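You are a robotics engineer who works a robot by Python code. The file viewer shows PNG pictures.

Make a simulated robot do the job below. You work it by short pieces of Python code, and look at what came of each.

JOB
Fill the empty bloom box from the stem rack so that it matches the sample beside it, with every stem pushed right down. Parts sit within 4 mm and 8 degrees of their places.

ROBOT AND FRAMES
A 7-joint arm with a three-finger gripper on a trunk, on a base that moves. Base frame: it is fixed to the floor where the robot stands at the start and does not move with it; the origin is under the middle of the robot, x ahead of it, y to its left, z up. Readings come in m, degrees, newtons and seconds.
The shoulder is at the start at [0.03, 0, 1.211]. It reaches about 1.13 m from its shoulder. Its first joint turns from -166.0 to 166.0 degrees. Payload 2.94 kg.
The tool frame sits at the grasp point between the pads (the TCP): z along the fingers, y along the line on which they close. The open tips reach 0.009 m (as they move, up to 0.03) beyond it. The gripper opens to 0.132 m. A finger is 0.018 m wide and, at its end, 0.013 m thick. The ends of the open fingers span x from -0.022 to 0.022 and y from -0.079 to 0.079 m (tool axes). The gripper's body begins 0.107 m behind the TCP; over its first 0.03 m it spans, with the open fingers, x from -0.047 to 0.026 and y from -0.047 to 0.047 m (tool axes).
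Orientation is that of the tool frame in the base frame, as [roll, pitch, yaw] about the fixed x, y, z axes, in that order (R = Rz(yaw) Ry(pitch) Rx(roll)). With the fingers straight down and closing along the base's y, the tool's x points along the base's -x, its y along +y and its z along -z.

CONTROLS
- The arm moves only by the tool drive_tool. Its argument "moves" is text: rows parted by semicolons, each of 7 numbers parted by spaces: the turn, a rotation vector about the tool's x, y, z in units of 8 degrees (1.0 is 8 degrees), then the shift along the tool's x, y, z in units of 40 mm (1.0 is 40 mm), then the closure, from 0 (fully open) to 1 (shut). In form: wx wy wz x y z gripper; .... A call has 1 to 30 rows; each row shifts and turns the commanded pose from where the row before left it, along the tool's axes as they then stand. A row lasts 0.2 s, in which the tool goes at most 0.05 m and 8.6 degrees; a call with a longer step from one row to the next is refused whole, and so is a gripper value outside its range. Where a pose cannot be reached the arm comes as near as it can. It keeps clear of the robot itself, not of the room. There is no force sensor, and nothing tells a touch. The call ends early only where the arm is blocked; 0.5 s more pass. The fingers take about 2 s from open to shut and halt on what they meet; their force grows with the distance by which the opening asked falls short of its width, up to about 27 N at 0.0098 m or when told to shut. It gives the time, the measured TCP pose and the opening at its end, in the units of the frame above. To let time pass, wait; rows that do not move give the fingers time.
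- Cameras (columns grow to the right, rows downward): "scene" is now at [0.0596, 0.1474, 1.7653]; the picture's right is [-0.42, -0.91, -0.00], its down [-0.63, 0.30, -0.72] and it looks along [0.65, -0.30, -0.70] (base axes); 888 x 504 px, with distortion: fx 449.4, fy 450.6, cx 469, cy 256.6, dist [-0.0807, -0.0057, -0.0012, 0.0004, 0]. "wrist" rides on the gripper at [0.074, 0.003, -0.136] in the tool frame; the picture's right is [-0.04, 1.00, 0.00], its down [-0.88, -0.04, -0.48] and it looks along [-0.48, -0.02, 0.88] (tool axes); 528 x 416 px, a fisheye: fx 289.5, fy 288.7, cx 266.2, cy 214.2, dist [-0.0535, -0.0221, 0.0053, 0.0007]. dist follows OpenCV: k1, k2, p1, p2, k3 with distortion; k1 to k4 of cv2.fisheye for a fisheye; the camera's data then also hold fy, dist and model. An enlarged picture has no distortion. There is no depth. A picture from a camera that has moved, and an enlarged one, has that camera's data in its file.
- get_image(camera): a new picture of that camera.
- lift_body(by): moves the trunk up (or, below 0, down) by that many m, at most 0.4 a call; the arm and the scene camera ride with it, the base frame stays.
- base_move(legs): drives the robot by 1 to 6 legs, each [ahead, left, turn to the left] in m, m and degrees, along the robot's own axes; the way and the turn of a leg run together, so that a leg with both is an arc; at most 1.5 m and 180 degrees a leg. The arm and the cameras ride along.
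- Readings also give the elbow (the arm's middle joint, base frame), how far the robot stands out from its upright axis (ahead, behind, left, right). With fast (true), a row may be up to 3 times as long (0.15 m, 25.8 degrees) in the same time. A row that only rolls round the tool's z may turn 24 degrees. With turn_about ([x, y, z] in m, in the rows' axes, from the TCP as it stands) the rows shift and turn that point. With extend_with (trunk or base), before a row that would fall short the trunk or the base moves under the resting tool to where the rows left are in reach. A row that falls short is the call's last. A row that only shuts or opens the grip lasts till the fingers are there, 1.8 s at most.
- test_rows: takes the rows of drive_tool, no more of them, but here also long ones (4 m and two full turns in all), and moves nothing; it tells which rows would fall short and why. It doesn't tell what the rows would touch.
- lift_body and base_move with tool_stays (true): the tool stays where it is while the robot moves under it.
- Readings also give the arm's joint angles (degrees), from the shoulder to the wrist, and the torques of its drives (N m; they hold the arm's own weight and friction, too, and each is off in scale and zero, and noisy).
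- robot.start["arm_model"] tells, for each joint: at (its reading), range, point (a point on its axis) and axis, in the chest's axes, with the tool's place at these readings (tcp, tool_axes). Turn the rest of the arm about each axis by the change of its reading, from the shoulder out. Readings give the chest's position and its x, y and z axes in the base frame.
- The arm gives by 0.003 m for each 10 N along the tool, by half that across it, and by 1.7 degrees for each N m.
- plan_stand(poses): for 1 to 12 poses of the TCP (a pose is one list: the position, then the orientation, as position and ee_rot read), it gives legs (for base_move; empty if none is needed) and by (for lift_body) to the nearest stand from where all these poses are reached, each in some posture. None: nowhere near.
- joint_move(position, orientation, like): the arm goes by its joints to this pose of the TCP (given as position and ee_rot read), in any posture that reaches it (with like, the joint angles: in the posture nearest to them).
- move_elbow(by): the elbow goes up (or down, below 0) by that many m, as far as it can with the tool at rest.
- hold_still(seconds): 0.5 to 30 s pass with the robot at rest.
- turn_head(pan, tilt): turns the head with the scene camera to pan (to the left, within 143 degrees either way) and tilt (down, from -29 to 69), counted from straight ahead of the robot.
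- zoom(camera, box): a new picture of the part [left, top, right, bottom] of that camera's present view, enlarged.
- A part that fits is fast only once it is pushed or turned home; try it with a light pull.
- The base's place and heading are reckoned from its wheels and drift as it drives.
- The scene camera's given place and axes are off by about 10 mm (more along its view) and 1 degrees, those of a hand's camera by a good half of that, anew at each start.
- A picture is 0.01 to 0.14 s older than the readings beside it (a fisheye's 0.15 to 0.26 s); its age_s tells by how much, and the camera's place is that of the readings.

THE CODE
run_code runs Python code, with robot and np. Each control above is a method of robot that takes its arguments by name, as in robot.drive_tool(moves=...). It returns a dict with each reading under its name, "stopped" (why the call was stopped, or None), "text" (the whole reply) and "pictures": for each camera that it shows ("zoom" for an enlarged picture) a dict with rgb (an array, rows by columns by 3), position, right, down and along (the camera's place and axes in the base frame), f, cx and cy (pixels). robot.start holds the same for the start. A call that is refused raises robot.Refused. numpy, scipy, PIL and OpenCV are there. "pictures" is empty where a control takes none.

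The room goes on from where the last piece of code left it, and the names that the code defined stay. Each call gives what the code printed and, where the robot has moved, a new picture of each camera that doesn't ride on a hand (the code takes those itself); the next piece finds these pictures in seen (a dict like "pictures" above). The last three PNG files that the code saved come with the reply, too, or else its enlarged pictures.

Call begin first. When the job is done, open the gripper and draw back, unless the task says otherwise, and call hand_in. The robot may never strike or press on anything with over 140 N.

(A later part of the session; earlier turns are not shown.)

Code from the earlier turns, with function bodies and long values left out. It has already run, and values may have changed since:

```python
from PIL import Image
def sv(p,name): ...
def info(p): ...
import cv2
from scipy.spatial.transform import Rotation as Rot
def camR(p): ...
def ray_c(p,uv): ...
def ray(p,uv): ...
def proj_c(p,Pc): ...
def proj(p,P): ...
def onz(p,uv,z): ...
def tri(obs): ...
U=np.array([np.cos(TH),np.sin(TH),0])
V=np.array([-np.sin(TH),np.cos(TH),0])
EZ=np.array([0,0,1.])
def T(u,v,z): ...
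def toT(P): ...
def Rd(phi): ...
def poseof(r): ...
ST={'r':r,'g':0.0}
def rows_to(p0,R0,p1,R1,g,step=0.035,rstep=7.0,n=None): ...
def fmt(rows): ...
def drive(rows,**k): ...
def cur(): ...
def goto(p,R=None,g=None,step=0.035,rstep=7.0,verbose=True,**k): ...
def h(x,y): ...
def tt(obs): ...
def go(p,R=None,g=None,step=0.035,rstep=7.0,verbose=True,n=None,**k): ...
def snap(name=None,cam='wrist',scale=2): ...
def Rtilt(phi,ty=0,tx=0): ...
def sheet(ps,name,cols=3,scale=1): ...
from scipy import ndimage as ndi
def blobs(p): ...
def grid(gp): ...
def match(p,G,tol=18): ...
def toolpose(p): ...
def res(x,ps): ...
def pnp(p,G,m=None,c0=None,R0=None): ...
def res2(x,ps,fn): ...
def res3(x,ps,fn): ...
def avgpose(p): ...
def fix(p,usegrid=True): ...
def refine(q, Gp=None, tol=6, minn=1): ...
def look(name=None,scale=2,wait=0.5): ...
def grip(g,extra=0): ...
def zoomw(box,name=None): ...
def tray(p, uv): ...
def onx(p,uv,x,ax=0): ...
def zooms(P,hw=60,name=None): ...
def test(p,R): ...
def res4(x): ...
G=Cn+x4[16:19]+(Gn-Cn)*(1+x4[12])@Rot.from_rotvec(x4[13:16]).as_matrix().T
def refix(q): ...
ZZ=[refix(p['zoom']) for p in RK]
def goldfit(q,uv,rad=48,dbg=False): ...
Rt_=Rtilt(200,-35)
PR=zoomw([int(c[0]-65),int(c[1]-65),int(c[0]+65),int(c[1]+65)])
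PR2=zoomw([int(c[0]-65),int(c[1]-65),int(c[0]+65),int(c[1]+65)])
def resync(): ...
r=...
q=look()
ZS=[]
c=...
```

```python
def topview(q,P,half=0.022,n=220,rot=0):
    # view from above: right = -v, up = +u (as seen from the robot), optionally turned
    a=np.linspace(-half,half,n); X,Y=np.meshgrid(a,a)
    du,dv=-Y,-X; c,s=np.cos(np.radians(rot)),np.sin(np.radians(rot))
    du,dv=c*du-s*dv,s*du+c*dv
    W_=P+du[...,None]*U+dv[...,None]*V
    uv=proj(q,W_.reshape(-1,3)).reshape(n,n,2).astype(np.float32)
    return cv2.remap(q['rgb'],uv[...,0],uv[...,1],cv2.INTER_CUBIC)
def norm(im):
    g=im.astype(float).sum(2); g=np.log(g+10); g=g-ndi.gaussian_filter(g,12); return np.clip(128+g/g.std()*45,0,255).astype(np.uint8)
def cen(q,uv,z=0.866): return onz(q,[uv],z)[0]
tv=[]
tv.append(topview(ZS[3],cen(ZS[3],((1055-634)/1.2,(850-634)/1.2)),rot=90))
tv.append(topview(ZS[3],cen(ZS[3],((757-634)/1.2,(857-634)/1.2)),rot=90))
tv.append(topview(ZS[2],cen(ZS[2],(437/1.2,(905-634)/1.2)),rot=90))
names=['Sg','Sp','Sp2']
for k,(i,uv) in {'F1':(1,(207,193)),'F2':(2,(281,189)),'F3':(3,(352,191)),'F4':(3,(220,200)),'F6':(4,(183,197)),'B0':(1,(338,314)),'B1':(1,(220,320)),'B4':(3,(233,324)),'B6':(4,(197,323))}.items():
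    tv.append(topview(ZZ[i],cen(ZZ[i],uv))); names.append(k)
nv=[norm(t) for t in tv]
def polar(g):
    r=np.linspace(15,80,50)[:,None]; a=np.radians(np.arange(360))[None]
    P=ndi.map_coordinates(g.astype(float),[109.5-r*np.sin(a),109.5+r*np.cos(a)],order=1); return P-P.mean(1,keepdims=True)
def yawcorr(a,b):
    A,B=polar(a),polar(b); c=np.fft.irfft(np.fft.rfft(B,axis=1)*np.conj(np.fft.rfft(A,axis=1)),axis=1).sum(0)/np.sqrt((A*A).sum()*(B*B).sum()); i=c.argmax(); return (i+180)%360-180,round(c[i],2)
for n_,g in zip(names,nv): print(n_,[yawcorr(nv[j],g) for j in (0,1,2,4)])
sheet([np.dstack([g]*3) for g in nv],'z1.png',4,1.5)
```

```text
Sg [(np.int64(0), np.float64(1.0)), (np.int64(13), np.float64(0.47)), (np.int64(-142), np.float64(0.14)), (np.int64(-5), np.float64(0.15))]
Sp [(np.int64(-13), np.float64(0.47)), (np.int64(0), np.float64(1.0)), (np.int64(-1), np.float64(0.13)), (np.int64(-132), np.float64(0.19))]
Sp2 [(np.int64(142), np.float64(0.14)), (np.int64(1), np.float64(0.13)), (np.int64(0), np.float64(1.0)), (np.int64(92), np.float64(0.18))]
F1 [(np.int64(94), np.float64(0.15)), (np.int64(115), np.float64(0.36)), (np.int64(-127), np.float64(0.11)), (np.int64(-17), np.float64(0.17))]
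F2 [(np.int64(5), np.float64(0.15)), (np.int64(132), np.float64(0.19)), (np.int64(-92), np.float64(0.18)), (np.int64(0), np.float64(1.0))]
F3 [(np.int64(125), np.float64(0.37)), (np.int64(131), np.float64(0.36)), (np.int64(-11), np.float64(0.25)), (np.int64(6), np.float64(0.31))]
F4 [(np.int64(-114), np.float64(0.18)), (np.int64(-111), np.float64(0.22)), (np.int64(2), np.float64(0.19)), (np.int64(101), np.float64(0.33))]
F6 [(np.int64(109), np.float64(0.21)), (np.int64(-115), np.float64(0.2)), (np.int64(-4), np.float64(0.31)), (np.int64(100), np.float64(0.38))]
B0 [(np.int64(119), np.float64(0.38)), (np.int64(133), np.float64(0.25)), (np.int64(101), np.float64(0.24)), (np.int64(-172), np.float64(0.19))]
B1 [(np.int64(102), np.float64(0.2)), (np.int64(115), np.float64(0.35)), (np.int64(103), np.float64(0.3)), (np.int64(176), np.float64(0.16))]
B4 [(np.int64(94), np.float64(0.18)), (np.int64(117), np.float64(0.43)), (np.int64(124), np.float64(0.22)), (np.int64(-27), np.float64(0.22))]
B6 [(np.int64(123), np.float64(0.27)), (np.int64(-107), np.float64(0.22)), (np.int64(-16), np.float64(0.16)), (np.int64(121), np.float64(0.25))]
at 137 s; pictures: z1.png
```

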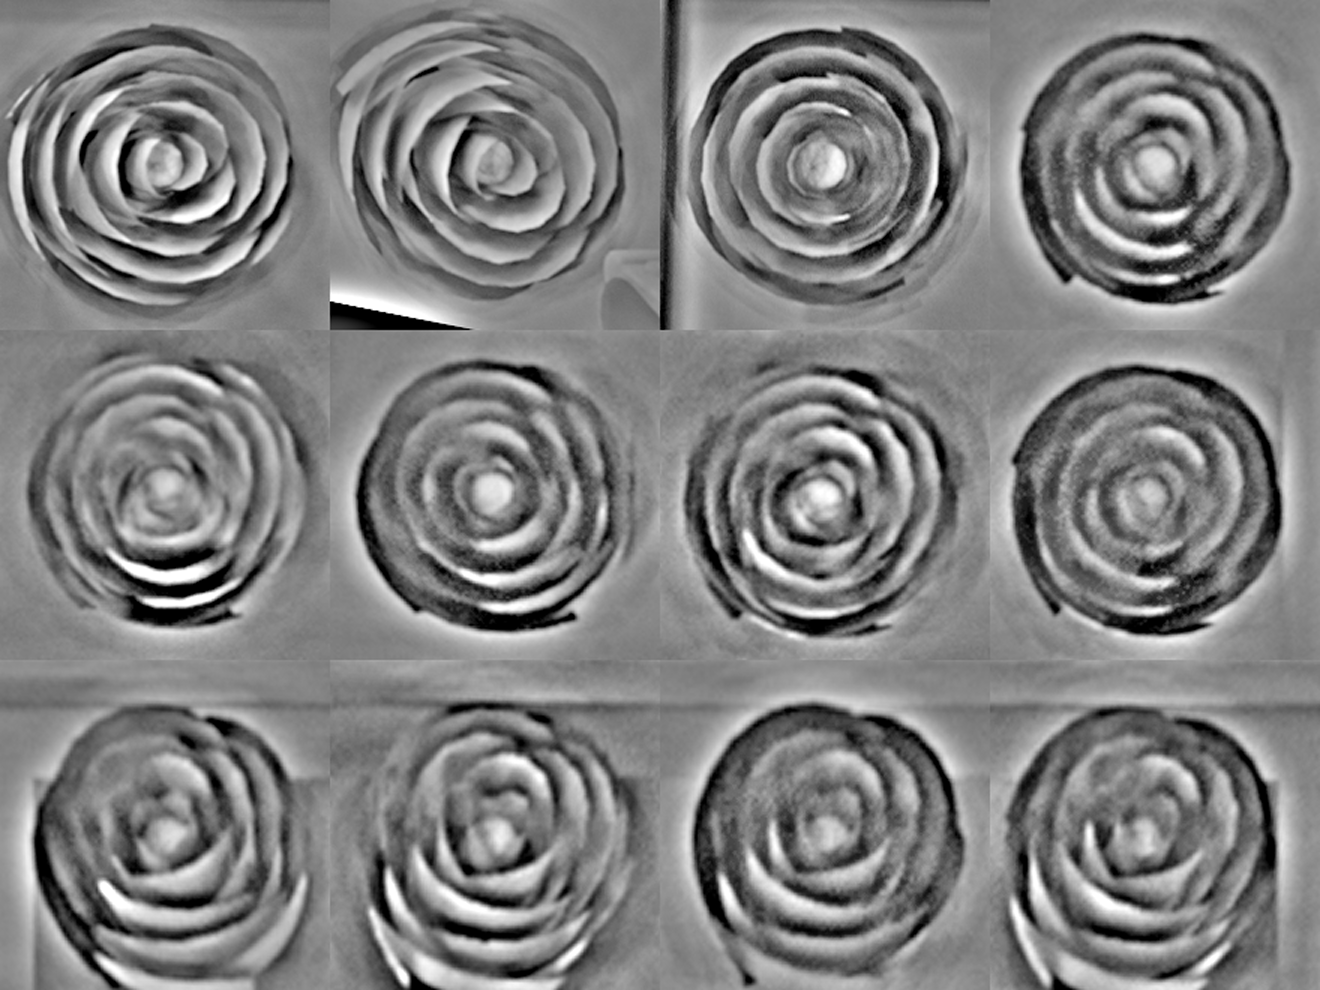

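```python
RACK={}
for j in range(7):
    v=-0.2376-0.0582*j
    RACK['F%d'%j]=np.array([0.6564+0.0002*j,v]); RACK['B%d'%j]=np.array([0.7166+0.0002*j,v])
def gw(wd): return float(np.clip(1-wd/0.1318,0,1))
def meas():
    q=look(); return q
def servo(P,R=None,tol=0.0008,it=3,verbose=True):
    # go, then trim by the mean of reading and camera pose
    go(P,R,verbose=False)
    for i in range(it+1):
        q=look(); e=P-q['tcp2']
        if np.linalg.norm(e[:2])<tol and abs(e[2])<1.5*tol or i==it: break
        go(ST['cp']+e*0.8,verbose=False)
    if verbose: print('servo',i,'at',toT(q['tcp2']),'cmd-at',(toT(ST['cp']-q['tcp2'])*1000).round(1),'tilt',toT(np.degrees(Rot.from_matrix(q['Rt2']@(R if R is not None else ST['cR']).T).as_rotvec())).round(2))
    return q
def mark(q,Ps,name=None,col=(0,255,0),scale=1.5):
    im=cv2.resize(q['rgb'],None,fx=scale,fy=scale,interpolation=cv2.INTER_CUBIC)
    for uv in proj(q,Ps):
        c=tuple(int(round((a+0.5)*scale-0.5)) for a in uv); cv2.drawMarker(im,c,col,cv2.MARKER_CROSS,9,1)
    if name: Image.fromarray(im).save(name)
    return im
ST['cR']=Rot.from_rotvec(T(0,np.radians(0.3),np.radians(0.3))).as_matrix()@ST['cR']
k='F1'; P=T(*RACK[k],0.925)
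go(T(*RACK[k],0.96),Rd(200),g=gw(0.046)); grip(gw(0.046))
q=servo(P,Rd(200))
zq=zoomw([196,110,346,260]); mark(zq,[T(*RACK[k],0.866)],'z1.png')
zs=zooms(T(*RACK[k],0.88),74,'z2.png')
```

```text
at [ 0.6588 -0.297   0.9626] err mm [ 2.2 -1.2  2.6] rot [-0.2  0.  -0.2] w 0.0455 j [-15.5, 43.9, -5.7, 101.4, -0.2, 40.1, -4.0] ch [0.0878, -0.2217, 1.2099]
servo 3 at [ 0.6569 -0.2959  0.9253] cmd-at [-1.5  0.6 -2.3] tilt [-0.09 -0.1  -0.17]
at 145 s; pictures: scene, z1.png, z2.png
```

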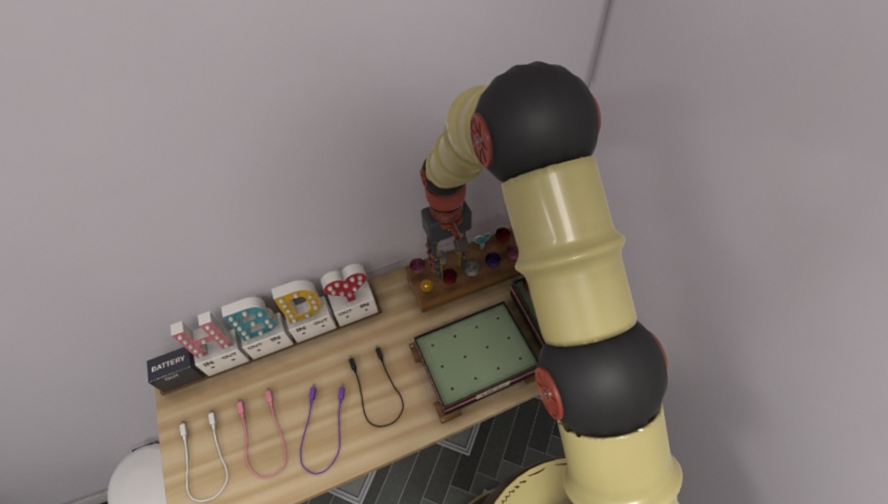

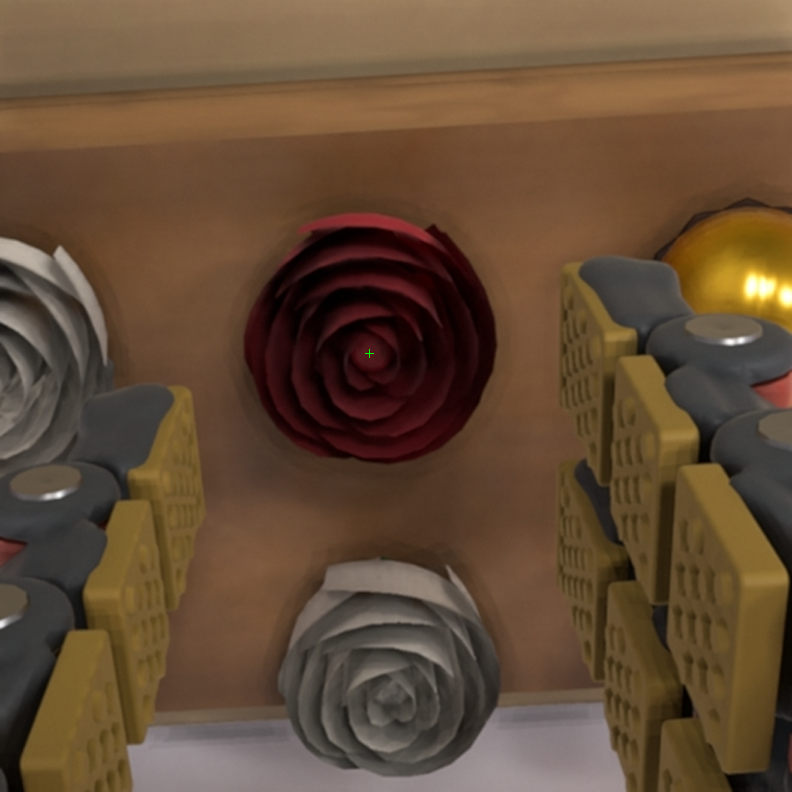

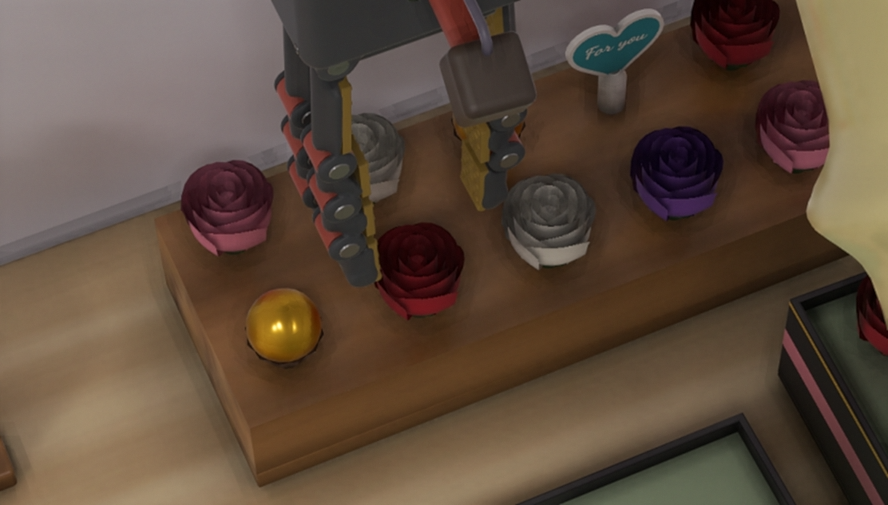

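```python
go(ST['cp']-EZ*0.030,step=0.01,verbose=False); q=look(); print(toT(q['tcp2']))
e=T(*RACK[k],0.875)-q['tcp2']
go(ST['cp']+e,step=0.007,verbose=False); q=look(); print(toT(q['tcp2']))
BOXH=[196,130,346,280]
a=zoomw(BOXH)
for wd in (0.038,0.034,0.030):
    w_=grip(gw(wd)); q=look(); print(wd,w_,ST['r']['width'],toT(q['tcp2']))
b=zoomw(BOXH)
sheet([mark(a,[T(*RACK[k],0.866)]),mark(b,[T(*RACK[k],0.866)])],'z1.png',2)
zs=zooms(T(*RACK[k],0.87),74,'z2.png')
```

```text
[ 0.6562 -0.2964  0.8941]
[ 0.6571 -0.2958  0.8739]
0.038 0.0376 0.0376 [ 0.6571 -0.2958  0.8741]
0.034 0.0486 0.0347 [ 0.6566 -0.2957  0.8741]
0.03 0.0343 0.0343 [ 0.6566 -0.2957  0.8742]
at 152 s; pictures: scene, z1.png, z2.png
```

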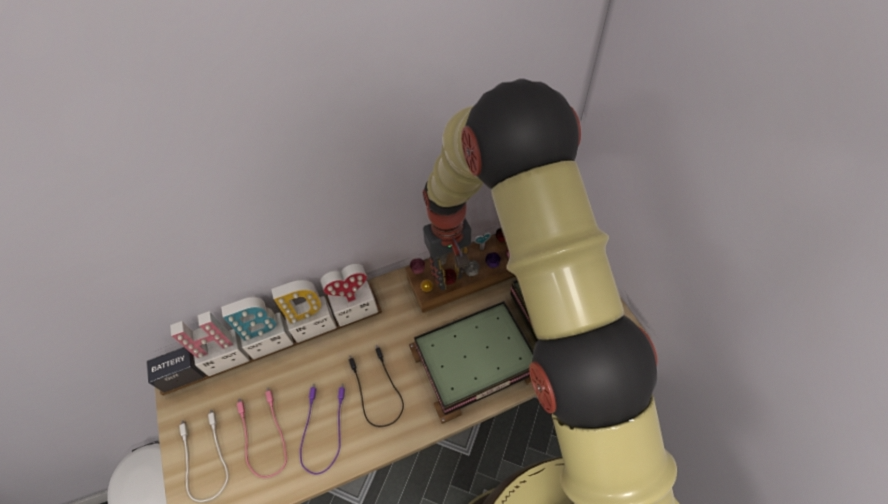

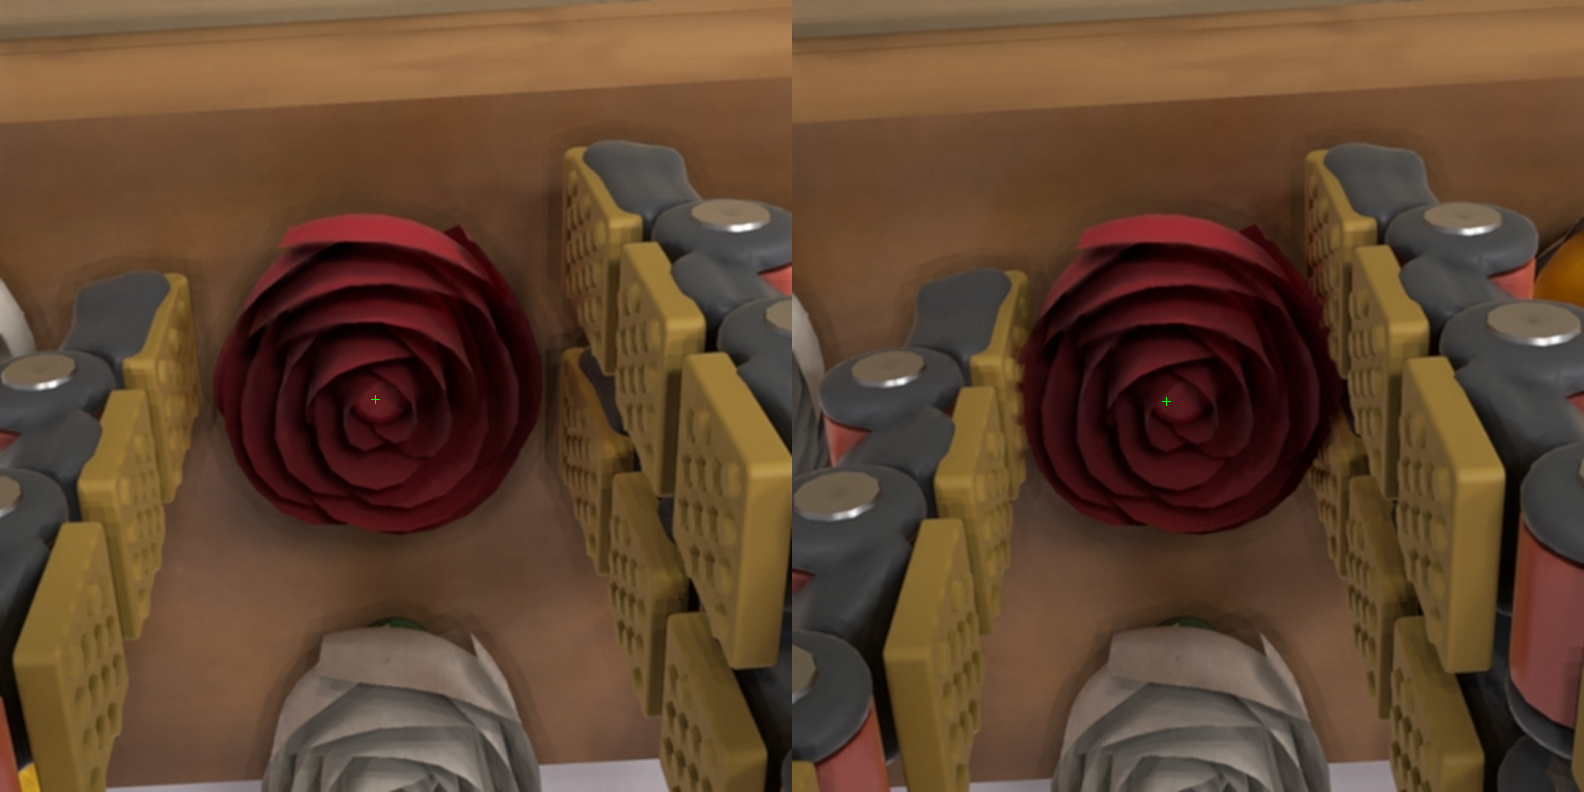

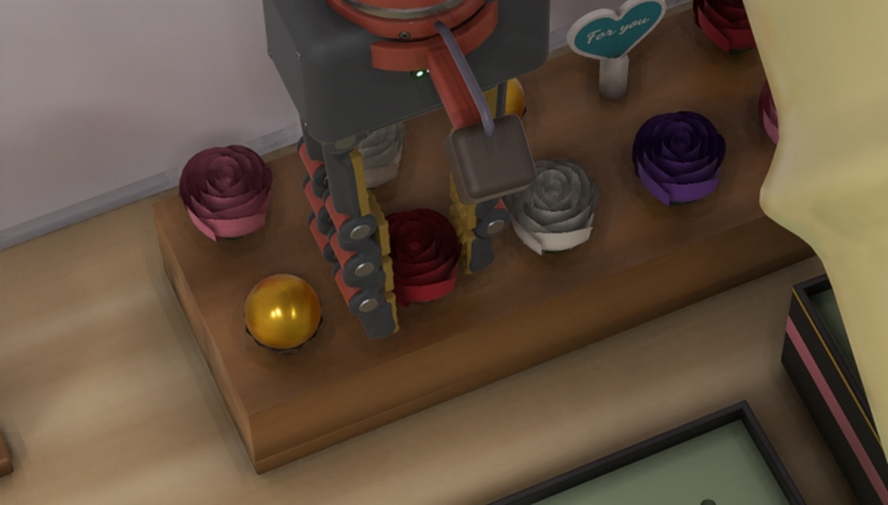

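```python
z0=q['tcp2'][2]
go(ST['cp']+EZ*0.03,step=0.005); q=look(); a=zoomw(BOXH)
go(ST['cp']+EZ*0.05,step=0.008); q=look(); b=zoomw(BOXH)
sheet([a,b],'z1.png',2,1.5)
zs=zooms(q['tcp2']-EZ*0.04,74,'z2.png')
```

```text
at [ 0.6559 -0.2936  0.9038] err mm [ 0.2  1.1 -0. ] rot [-0.  -0.3 -0.2] w 0.0343 j [-15.5, 47.4, -2.3, 100.0, 0.1, 34.4, -4.2] ch [0.0876, -0.221, 1.211]
at [ 0.6559 -0.2961  0.9546] err mm [ 0.1 -1.3  0.8] rot [-0.  -0.3 -0.2] w 0.0343 j [-15.4, 43.1, -3.3, 100.8, 0.1, 38.9, -4.3] ch [0.0876, -0.2212, 1.211]
at 157 s; pictures: scene, z1.png, z2.png
```

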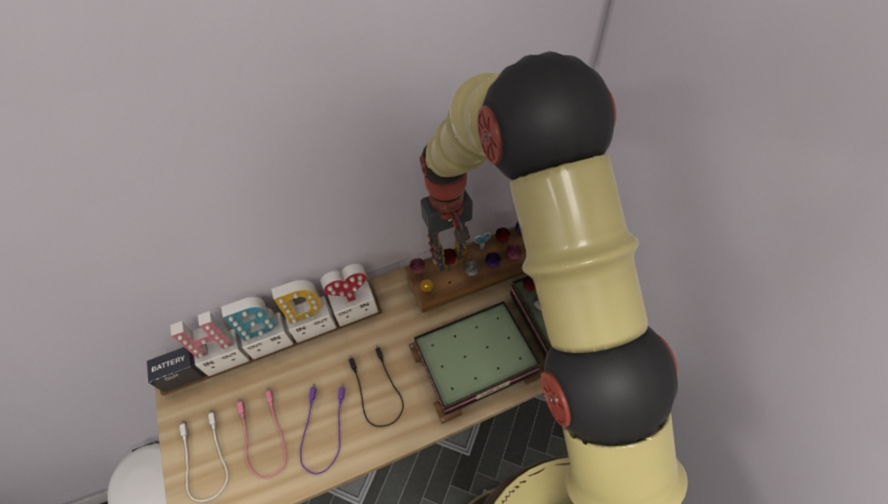

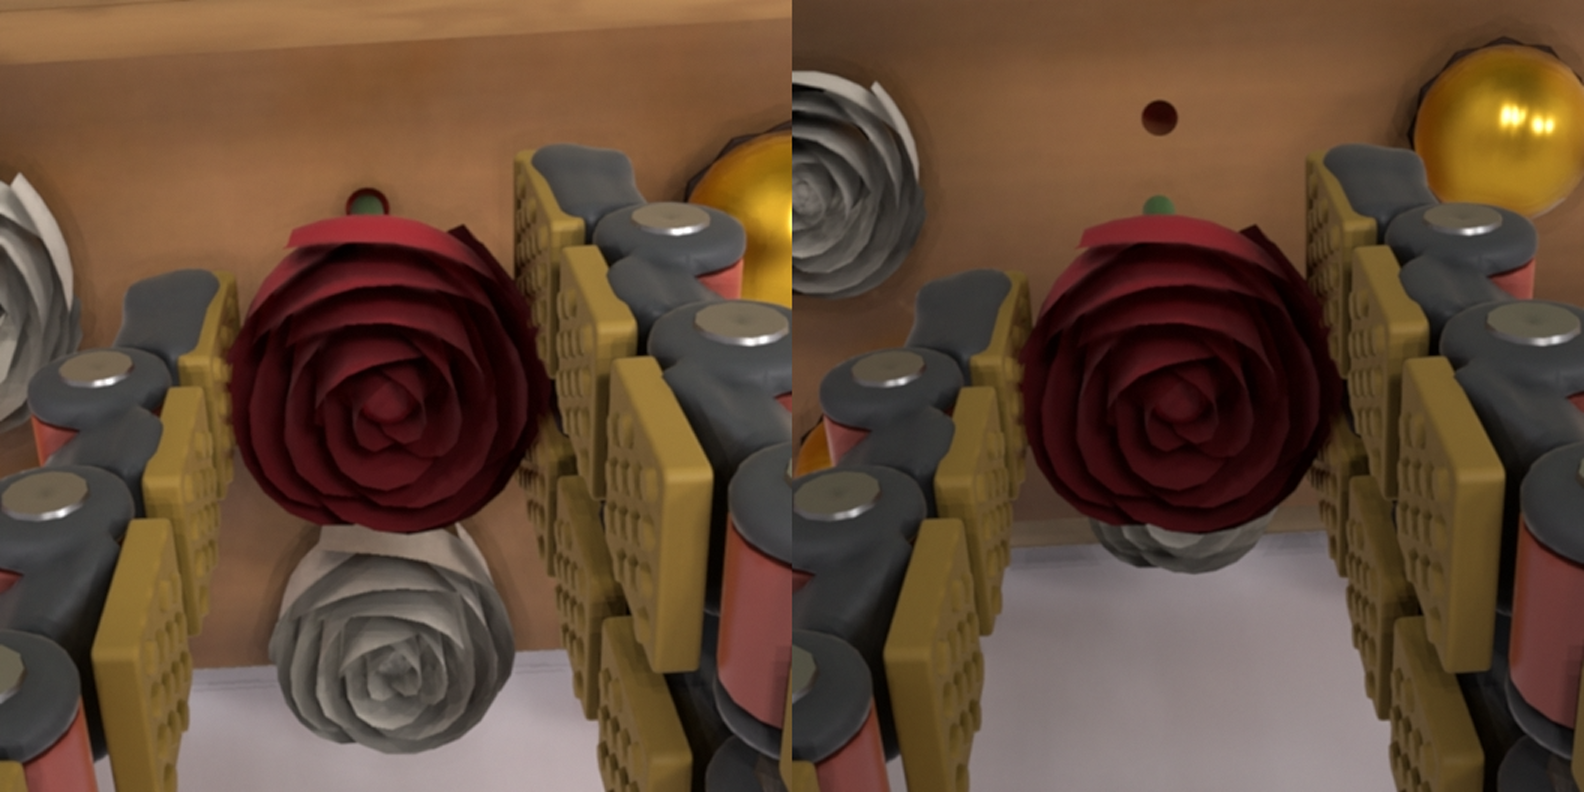

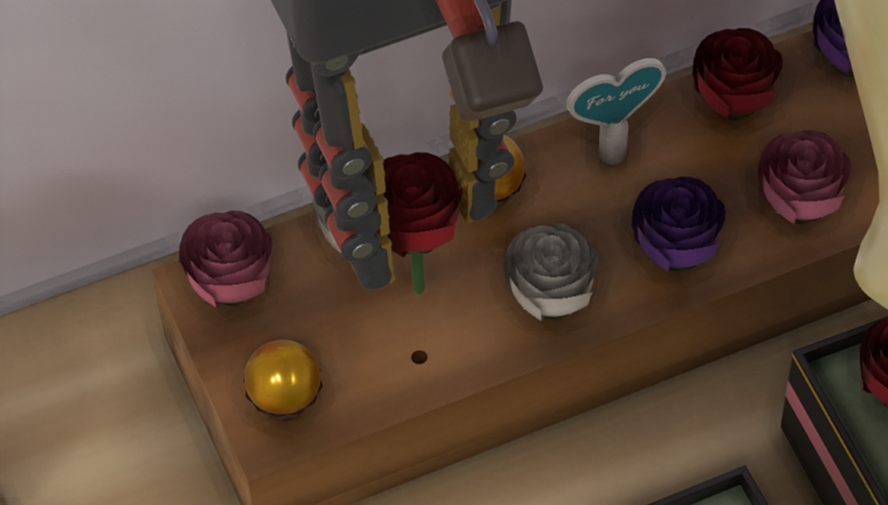

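```python
hp=proj(zs,[T(*RACK[k],0.830)])[0]; off=np.array([419,357])-hp; print(off)
for dz in (0.03,0.04,0.045,0.05): print(dz,proj(zs,[T(*RACK[k],0.830+dz)])[0]+off)
print('scale px/mm',zs['f']/np.linalg.norm(T(*RACK[k],0.87)-zs['position'])/1000)
crop=zs['rgb'][230:380,360:480]; 
c2=b['rgb'][50:170,200:290]; c3=a['rgb'][80:200,200:290]
Image.fromarray(np.hstack([cv2.resize(crop,(600,750),interpolation=cv2.INTER_CUBIC)[:720],cv2.resize(c2,None,fx=6,fy=6,interpolation=cv2.INTER_CUBIC),cv2.resize(c3,None,fx=6,fy=6,interpolation=cv2.INTER_CUBIC)])).save('z1.png')
print(info(b))
print('hole',toT(onz(b,[((1159.5-792)/1.5,117.5/1.5)],0.830)),toT(onz(a,[(367/1.5,208/1.5)],0.830)))
for zt in (0.07,0.075,0.08,0.085): print(zt,onx(b,[((1158.5-792)/1.5,210/1.5)],zt,2)*1000)
```

```text
[-31.0281 -17.9024]
0.03 [417.2719 316.5428]
0.04 [416.6781 302.6402]
0.045 [416.3777 295.608 ]
0.05 [416.075 288.521]
scale px/mm 2.5521361006903054
{'position': array([ 0.6483, -0.0782,  1.091 ]), 'right': array([-0.2895,  0.957 ,  0.0187]), 'down': array([0.8412, 0.2451, 0.482 ]), 'along': array([ 0.4567,  0.1553, -0.876 ]), 'f': 956.6, 'cx': 245.9, 'cy': 297.9, 'age_s': 0.238, 'rgb': (528, 528, 3), 'tcp': array([ 0.7175, -0.0538,  0.9547]), 'Rt': array([[-0.9409, -0.3387,  0.0049],
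       [-0.3387,  0.9409,  0.0018],
       [-0.0052,  0.    , -1.    ]]), 'width': 0.0343, 'tcp2': array([ 0.7177, -0.0537,  0.955 ]), 'Rt2': array([[-0.9406, -0.3395,  0.0036],
       [-0.3395,  0.9406,  0.002 ],
       [-0.0041,  0.0007, -1.    ]])}
hole [[ 0.657  -0.2947  0.83  ]] [[ 0.6564 -0.2942  0.83  ]]
0.07 [[ 0.9911  0.1409 70.    ]]
0.075 [[-0.7537  0.1296 75.    ]]
0.08 [[-2.4985  0.1184 80.    ]]
0.085 [[-4.2433  0.1072 85.    ]]
at 157 s; pictures: z1.png
```

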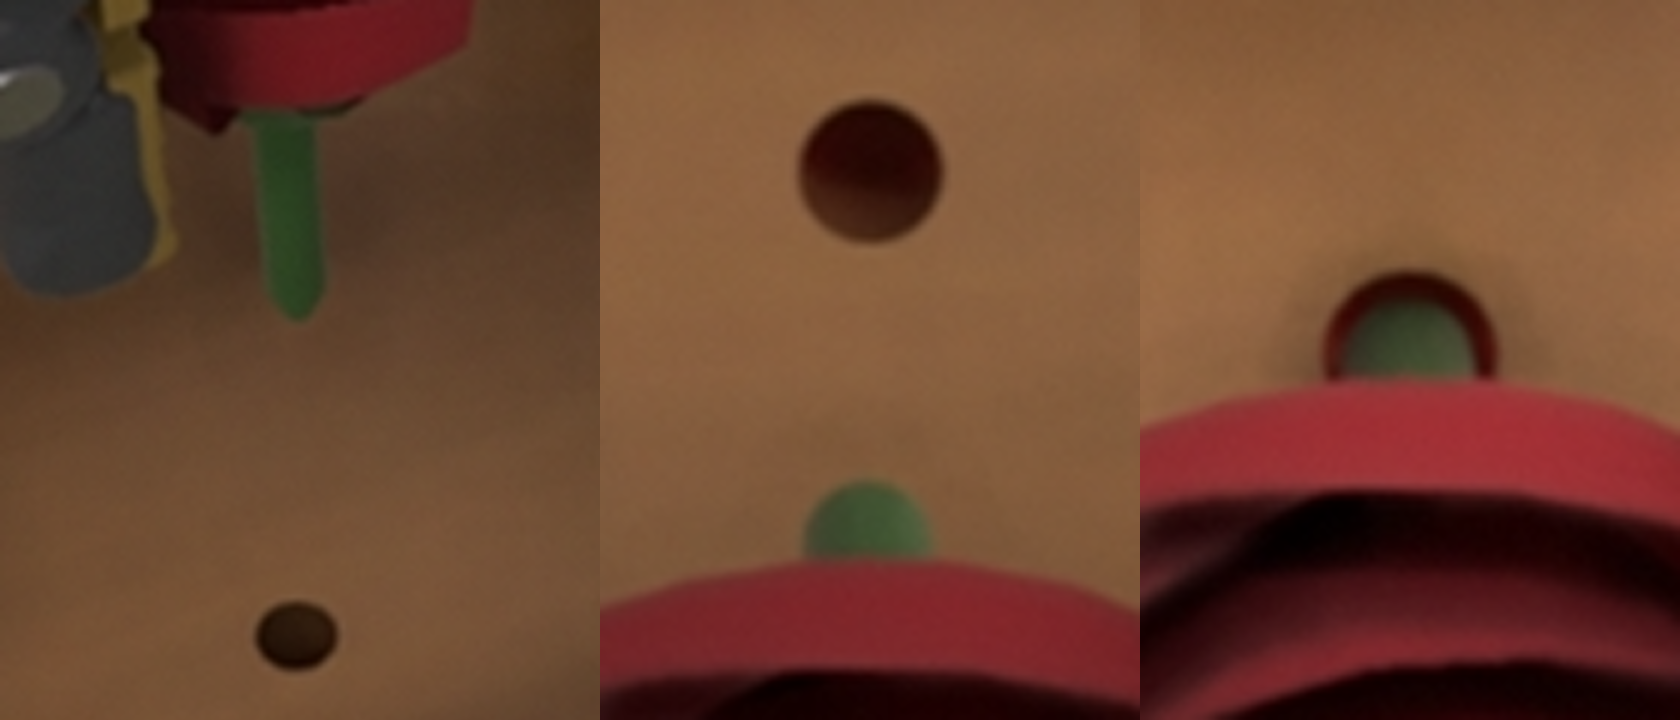

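```python
ZB=None
def gridpose(q,skip=()):
    idx=[i for i in range(12) if i not in skip and i not in DONE]
    o=refine(q,G[idx],tol=5,minn=1); return o
DONE=set()
def tipw(q,tip): return q['tcp2']+q['Rt2']@tip
def align(hi,tip,hgt,tol=0.0005,it=5):
    # tip: stem point in tool frame; hgt: its wanted height above the foam
    for i in range(it+1):
        q=gridpose(look(),skip=(hi,)); e=G[hi]+EZ*hgt-tipw(q,tip)
        print('  align',i,'err mm',(toT(e)*1000).round(1),'holes',q.get('nh'),'dp',np.round(q.get('dp',0),1),'tilt',toT(q['Rt2'][:,2]*57.3)[:2].round(2))
        if (np.linalg.norm(e[:2])<tol and abs(e[2])<0.0015) or i==it: break
        go(ST['cp']+e*0.8,verbose=False)
    return q
hi=8; tip=np.array([0.0,0.0001,0.078])
go(np.r_[G[hi][:2],0.955],Rd(200))
go(np.r_[G[hi][:2],0.925],step=0.012)
q=align(hi,tip,0.012,tol=0.001)
a=zoomw(BOXH); a=refix({**a,'tcp2':q['tcp2'],'Rt2':q['Rt2']})
q=align(hi,tip,0.004)
b=zoomw(BOXH); b=refix({**b,'tcp2':q['tcp2'],'Rt2':q['Rt2']})
sheet([mark(a,[G[hi]]),mark(b,[G[hi]])],'z1.png',2)
zs=zooms(G[hi]+EZ*0.02,60,'z2.png')
```

```text
at [ 0.521  -0.3612  0.9541] err mm [ 0.  -3.3 -0.9] rot [ 0.1 -0.4 -0.2] w 0.0343 j [-7.0, 30.4, 2.4, 119.2, 0.3, 27.5, -12.9] ch [0.086, -0.2228, 1.2118]
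at [ 0.5211 -0.3578  0.925 ] err mm [0.1 0.  0. ] rot [-0.  -0.3 -0.2] w 0.0343 j [-7.2, 32.8, 4.0, 118.5, 0.2, 24.2, -12.6] ch [0.0867, -0.2229, 1.2123]
  align 0 err mm [-0.8  0.2 -3. ] holes 11 dp [ 0.1 -0.2 -0.3] tilt [ 0.26 -0.07]
  align 1 err mm [-0.8  0.2 -0.9] holes 11 dp [ 0.1 -0.2  0.1] tilt [ 0.32 -0.05]
  align 0 err mm [-0.9  0.2 -8.9] holes 11 dp [ 0.1 -0.2  0.1] tilt [ 0.3  -0.06]
  align 1 err mm [ 0.1 -0.2 -1.7] holes 11 dp [-0.6 -0.2  0.2] tilt [ 0.22 -0.03]
  align 2 err mm [-0.  -0.2 -0.9] holes 11 dp [-0.3 -0.7  0.2] tilt [ 0.22 -0.04]
at 164 s; pictures: scene, z1.png, z2.png
```

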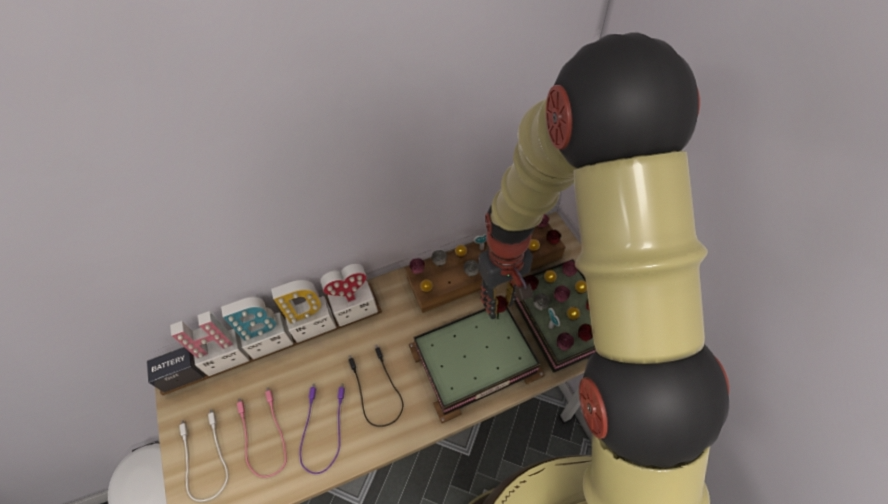

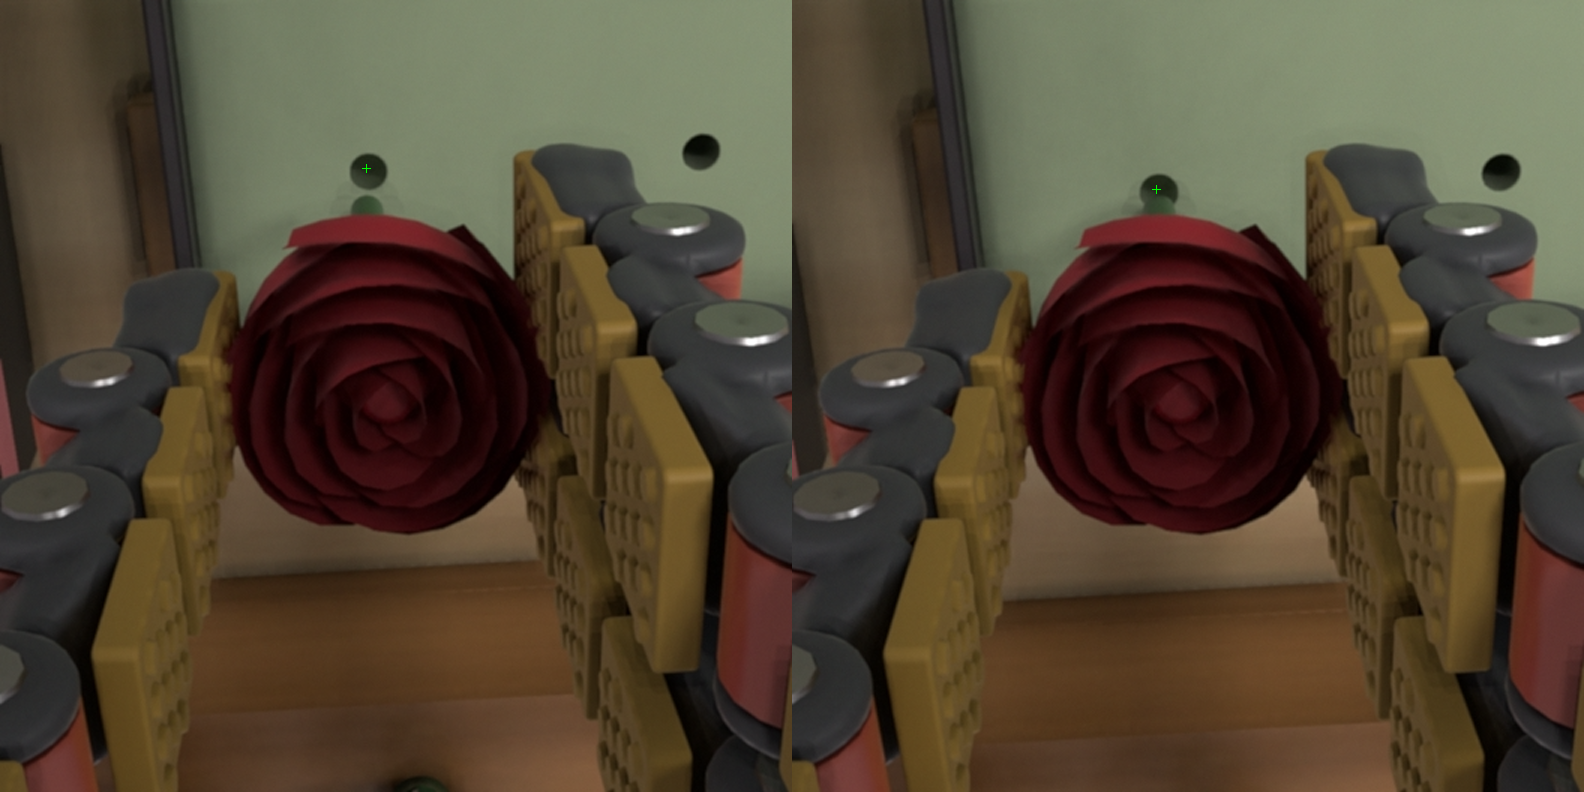

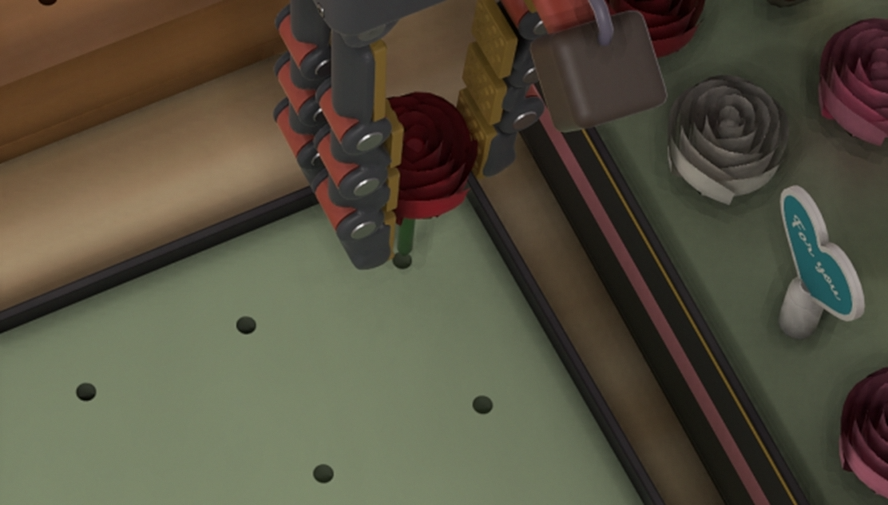

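```python
def zoomw(box,name=None,q=None):
    p=robot.zoom(camera='wrist',box=list(box))['pictures']['zoom']
    s_=p['f']/289.5; p['cx']+=0.5*(s_-1); p['cy']+=0.5*(s_-1)
    p['tcp'],p['Rt']=cur(); p['width']=ST['r']['width']
    p=fix(p)
    if q is not None: p=refix({**p,'tcp2':q['tcp2'],'Rt2':q['Rt2']})
    if name: sv(p,name)
    return p
def shift(a,b,roi=(190,200,330,330)):
    x0,y0,x1,y1=roi
    A=np.log(a['rgb'].astype(np.float32).sum(2)+10); B=np.log(b['rgb'].astype(np.float32).sum(2)+10)
    A=A-cv2.GaussianBlur(A,(0,0),10); B=B-cv2.GaussianBlur(B,(0,0),10)
    m=60; res=cv2.matchTemplate(B[y0-m:y1+m,x0-m:x1+m],A[y0:y1,x0:x1],cv2.TM_CCOEFF_NORMED)
    j,i=np.unravel_index(res.argmax(),res.shape); return (int(i-m),int(j-m),round(float(res.max()),2))
ref=zoomw(BOXH); ims=[]
def push(dz,hi,step=0.002):
    go(ST['cp']-EZ*dz,step=step,verbose=False); q=gridpose(look(),skip=(hi,)); zq=zoomw(BOXH,q=q)
    print('  tcp z %.4f'%q['tcp2'][2],'tip-hole',(toT(tipw(q,tip)-G[hi])*1000).round(1),'cmd-at',(toT(ST['cp']-q['tcp2'])*1000).round(1),'slip px',shift(ref,zq),'w',ST['r']['width'],'tq',ST['r']['joint torques'][1:4])
    return q,zq
for dz in (0.009,0.007):
    q,zq=push(dz,hi); ims.append(zq)
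sheet(ims,'z1.png',2,1.5)
zs=zooms(G[hi]+EZ*0.02,60,'z2.png')
```

```text
tcp z 0.9057 tip-hole [-0.1  0.  -3.8] cmd-at [-0.8  0.2 -0.6] slip px (0, 0, 0.97) w 0.0343 tq [-21.65, -13.39, -4.55]
  tcp z 0.8982 tip-hole [  0.2  -0.1 -11.3] cmd-at [-1.1  0.3 -0. ] slip px (0, 0, 0.91) w 0.0343 tq [-21.82, -14.75, -4.65]
at 167 s; pictures: scene, z1.png, z2.png
```

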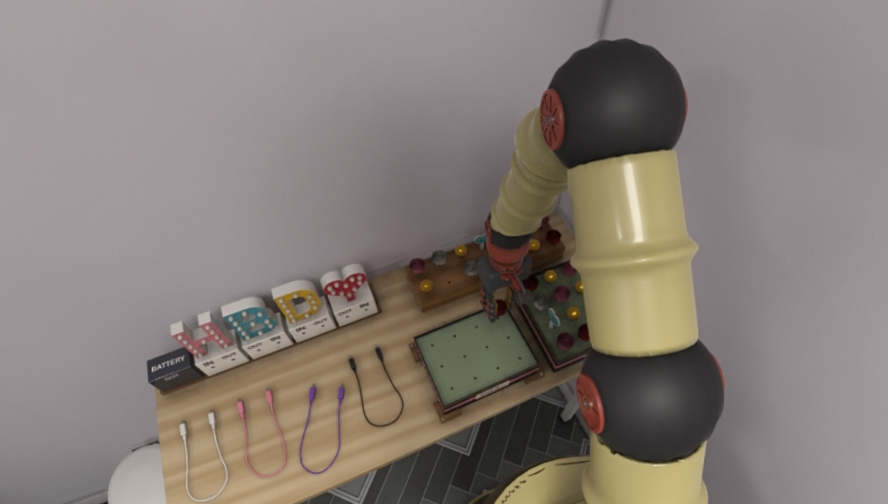

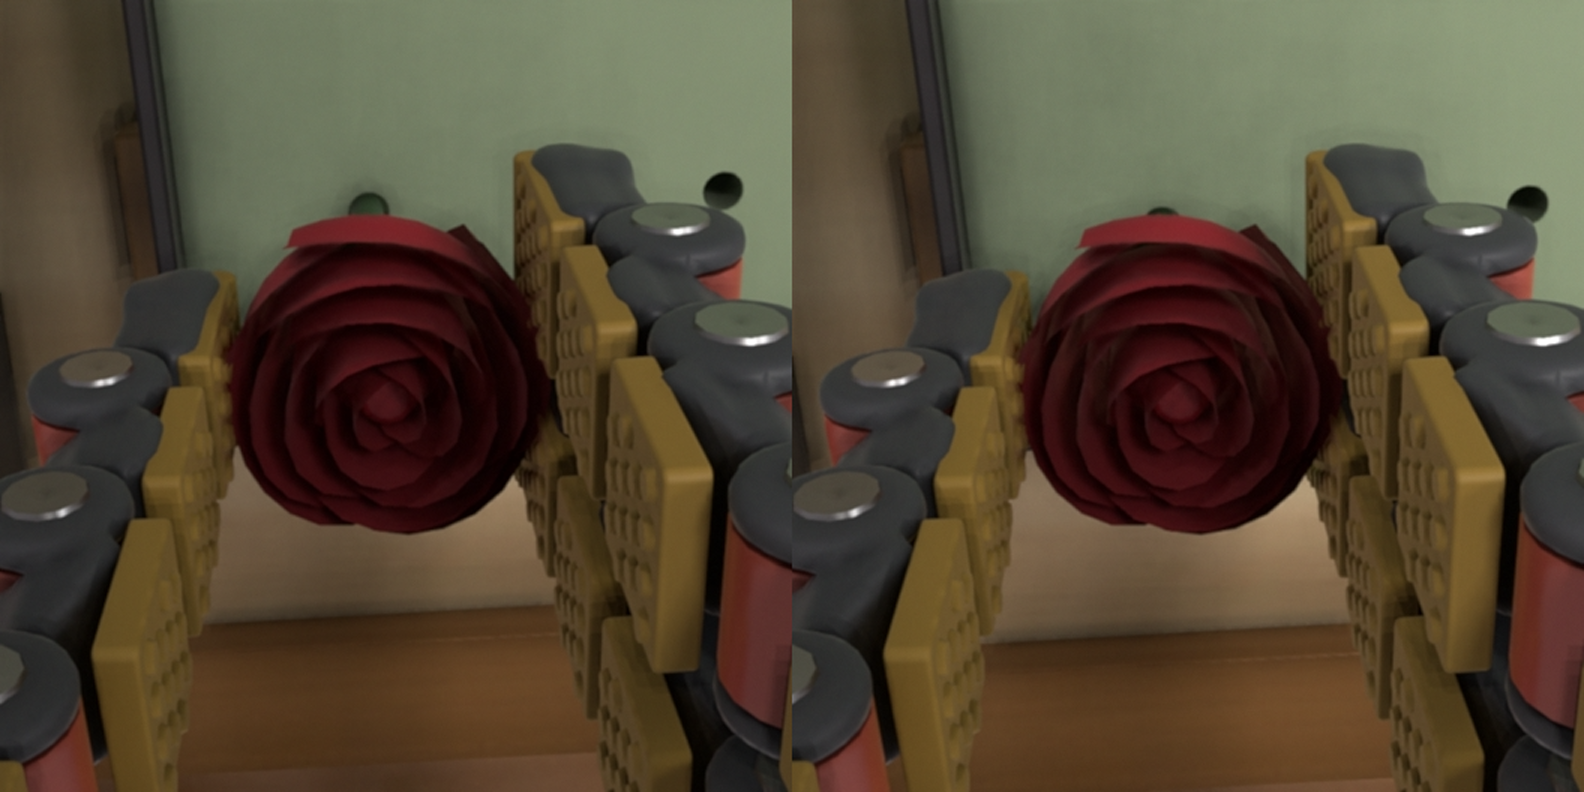

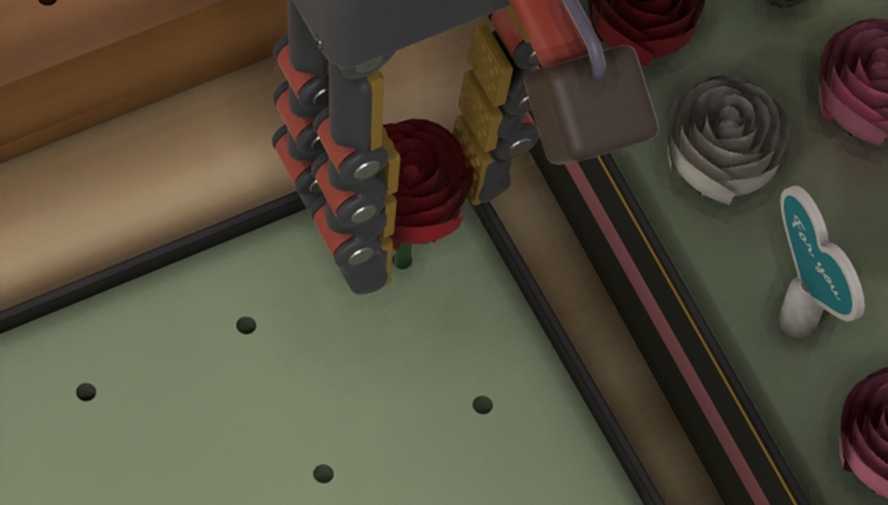

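```python
ims=[]
for dz in (0.008,0.007,0.005,0.003,0.002,0.002):
    q,zq=push(dz,hi); ims.append(zq)
    if abs(shift(ref,zq)[1])>12: break
sheet(ims,'z1.png',3,1)
zs=zooms(G[hi]+EZ*0.02,60,'z2.png')
```

```text
tcp z 0.8906 tip-hole [ -0.1   0.3 -18.9] cmd-at [-0.8 -0.  -0.4] slip px (0, 0, 0.89) w 0.0343 tq [-21.79, -14.16, -3.95]
  tcp z 0.8833 tip-hole [  0.3  -0.1 -26.3] cmd-at [-1.1  0.3 -0.1] slip px (0, 0, 0.89) w 0.0343 tq [-22.02, -13.26, -3.78]
  tcp z 0.8781 tip-hole [  0.1  -0.1 -31.4] cmd-at [-1.   0.3  0. ] slip px (0, 0, 0.9) w 0.0343 tq [-22.24, -13.35, -3.44]
  tcp z 0.8755 tip-hole [  0.6  -0.5 -34. ] cmd-at [-1.6  0.7 -0.4] slip px (0, 0, 0.9) w 0.0343 tq [-22.18, -13.37, -4.09]
  tcp z 0.8755 tip-hole [  0.8  -0.5 -34. ] cmd-at [-1.8  0.5 -2.4] slip px (0, 1, 0.89) w 0.0343 tq [-18.84, -11.76, -4.27]
  tcp z 0.8743 tip-hole [  1.   -0.6 -35.3] cmd-at [-1.7  0.7 -3.1] slip px (-1, 3, 0.88) w 0.0343 tq [-19.13, -10.92, -2.1]
at 175 s; pictures: scene, z1.png, z2.png
```

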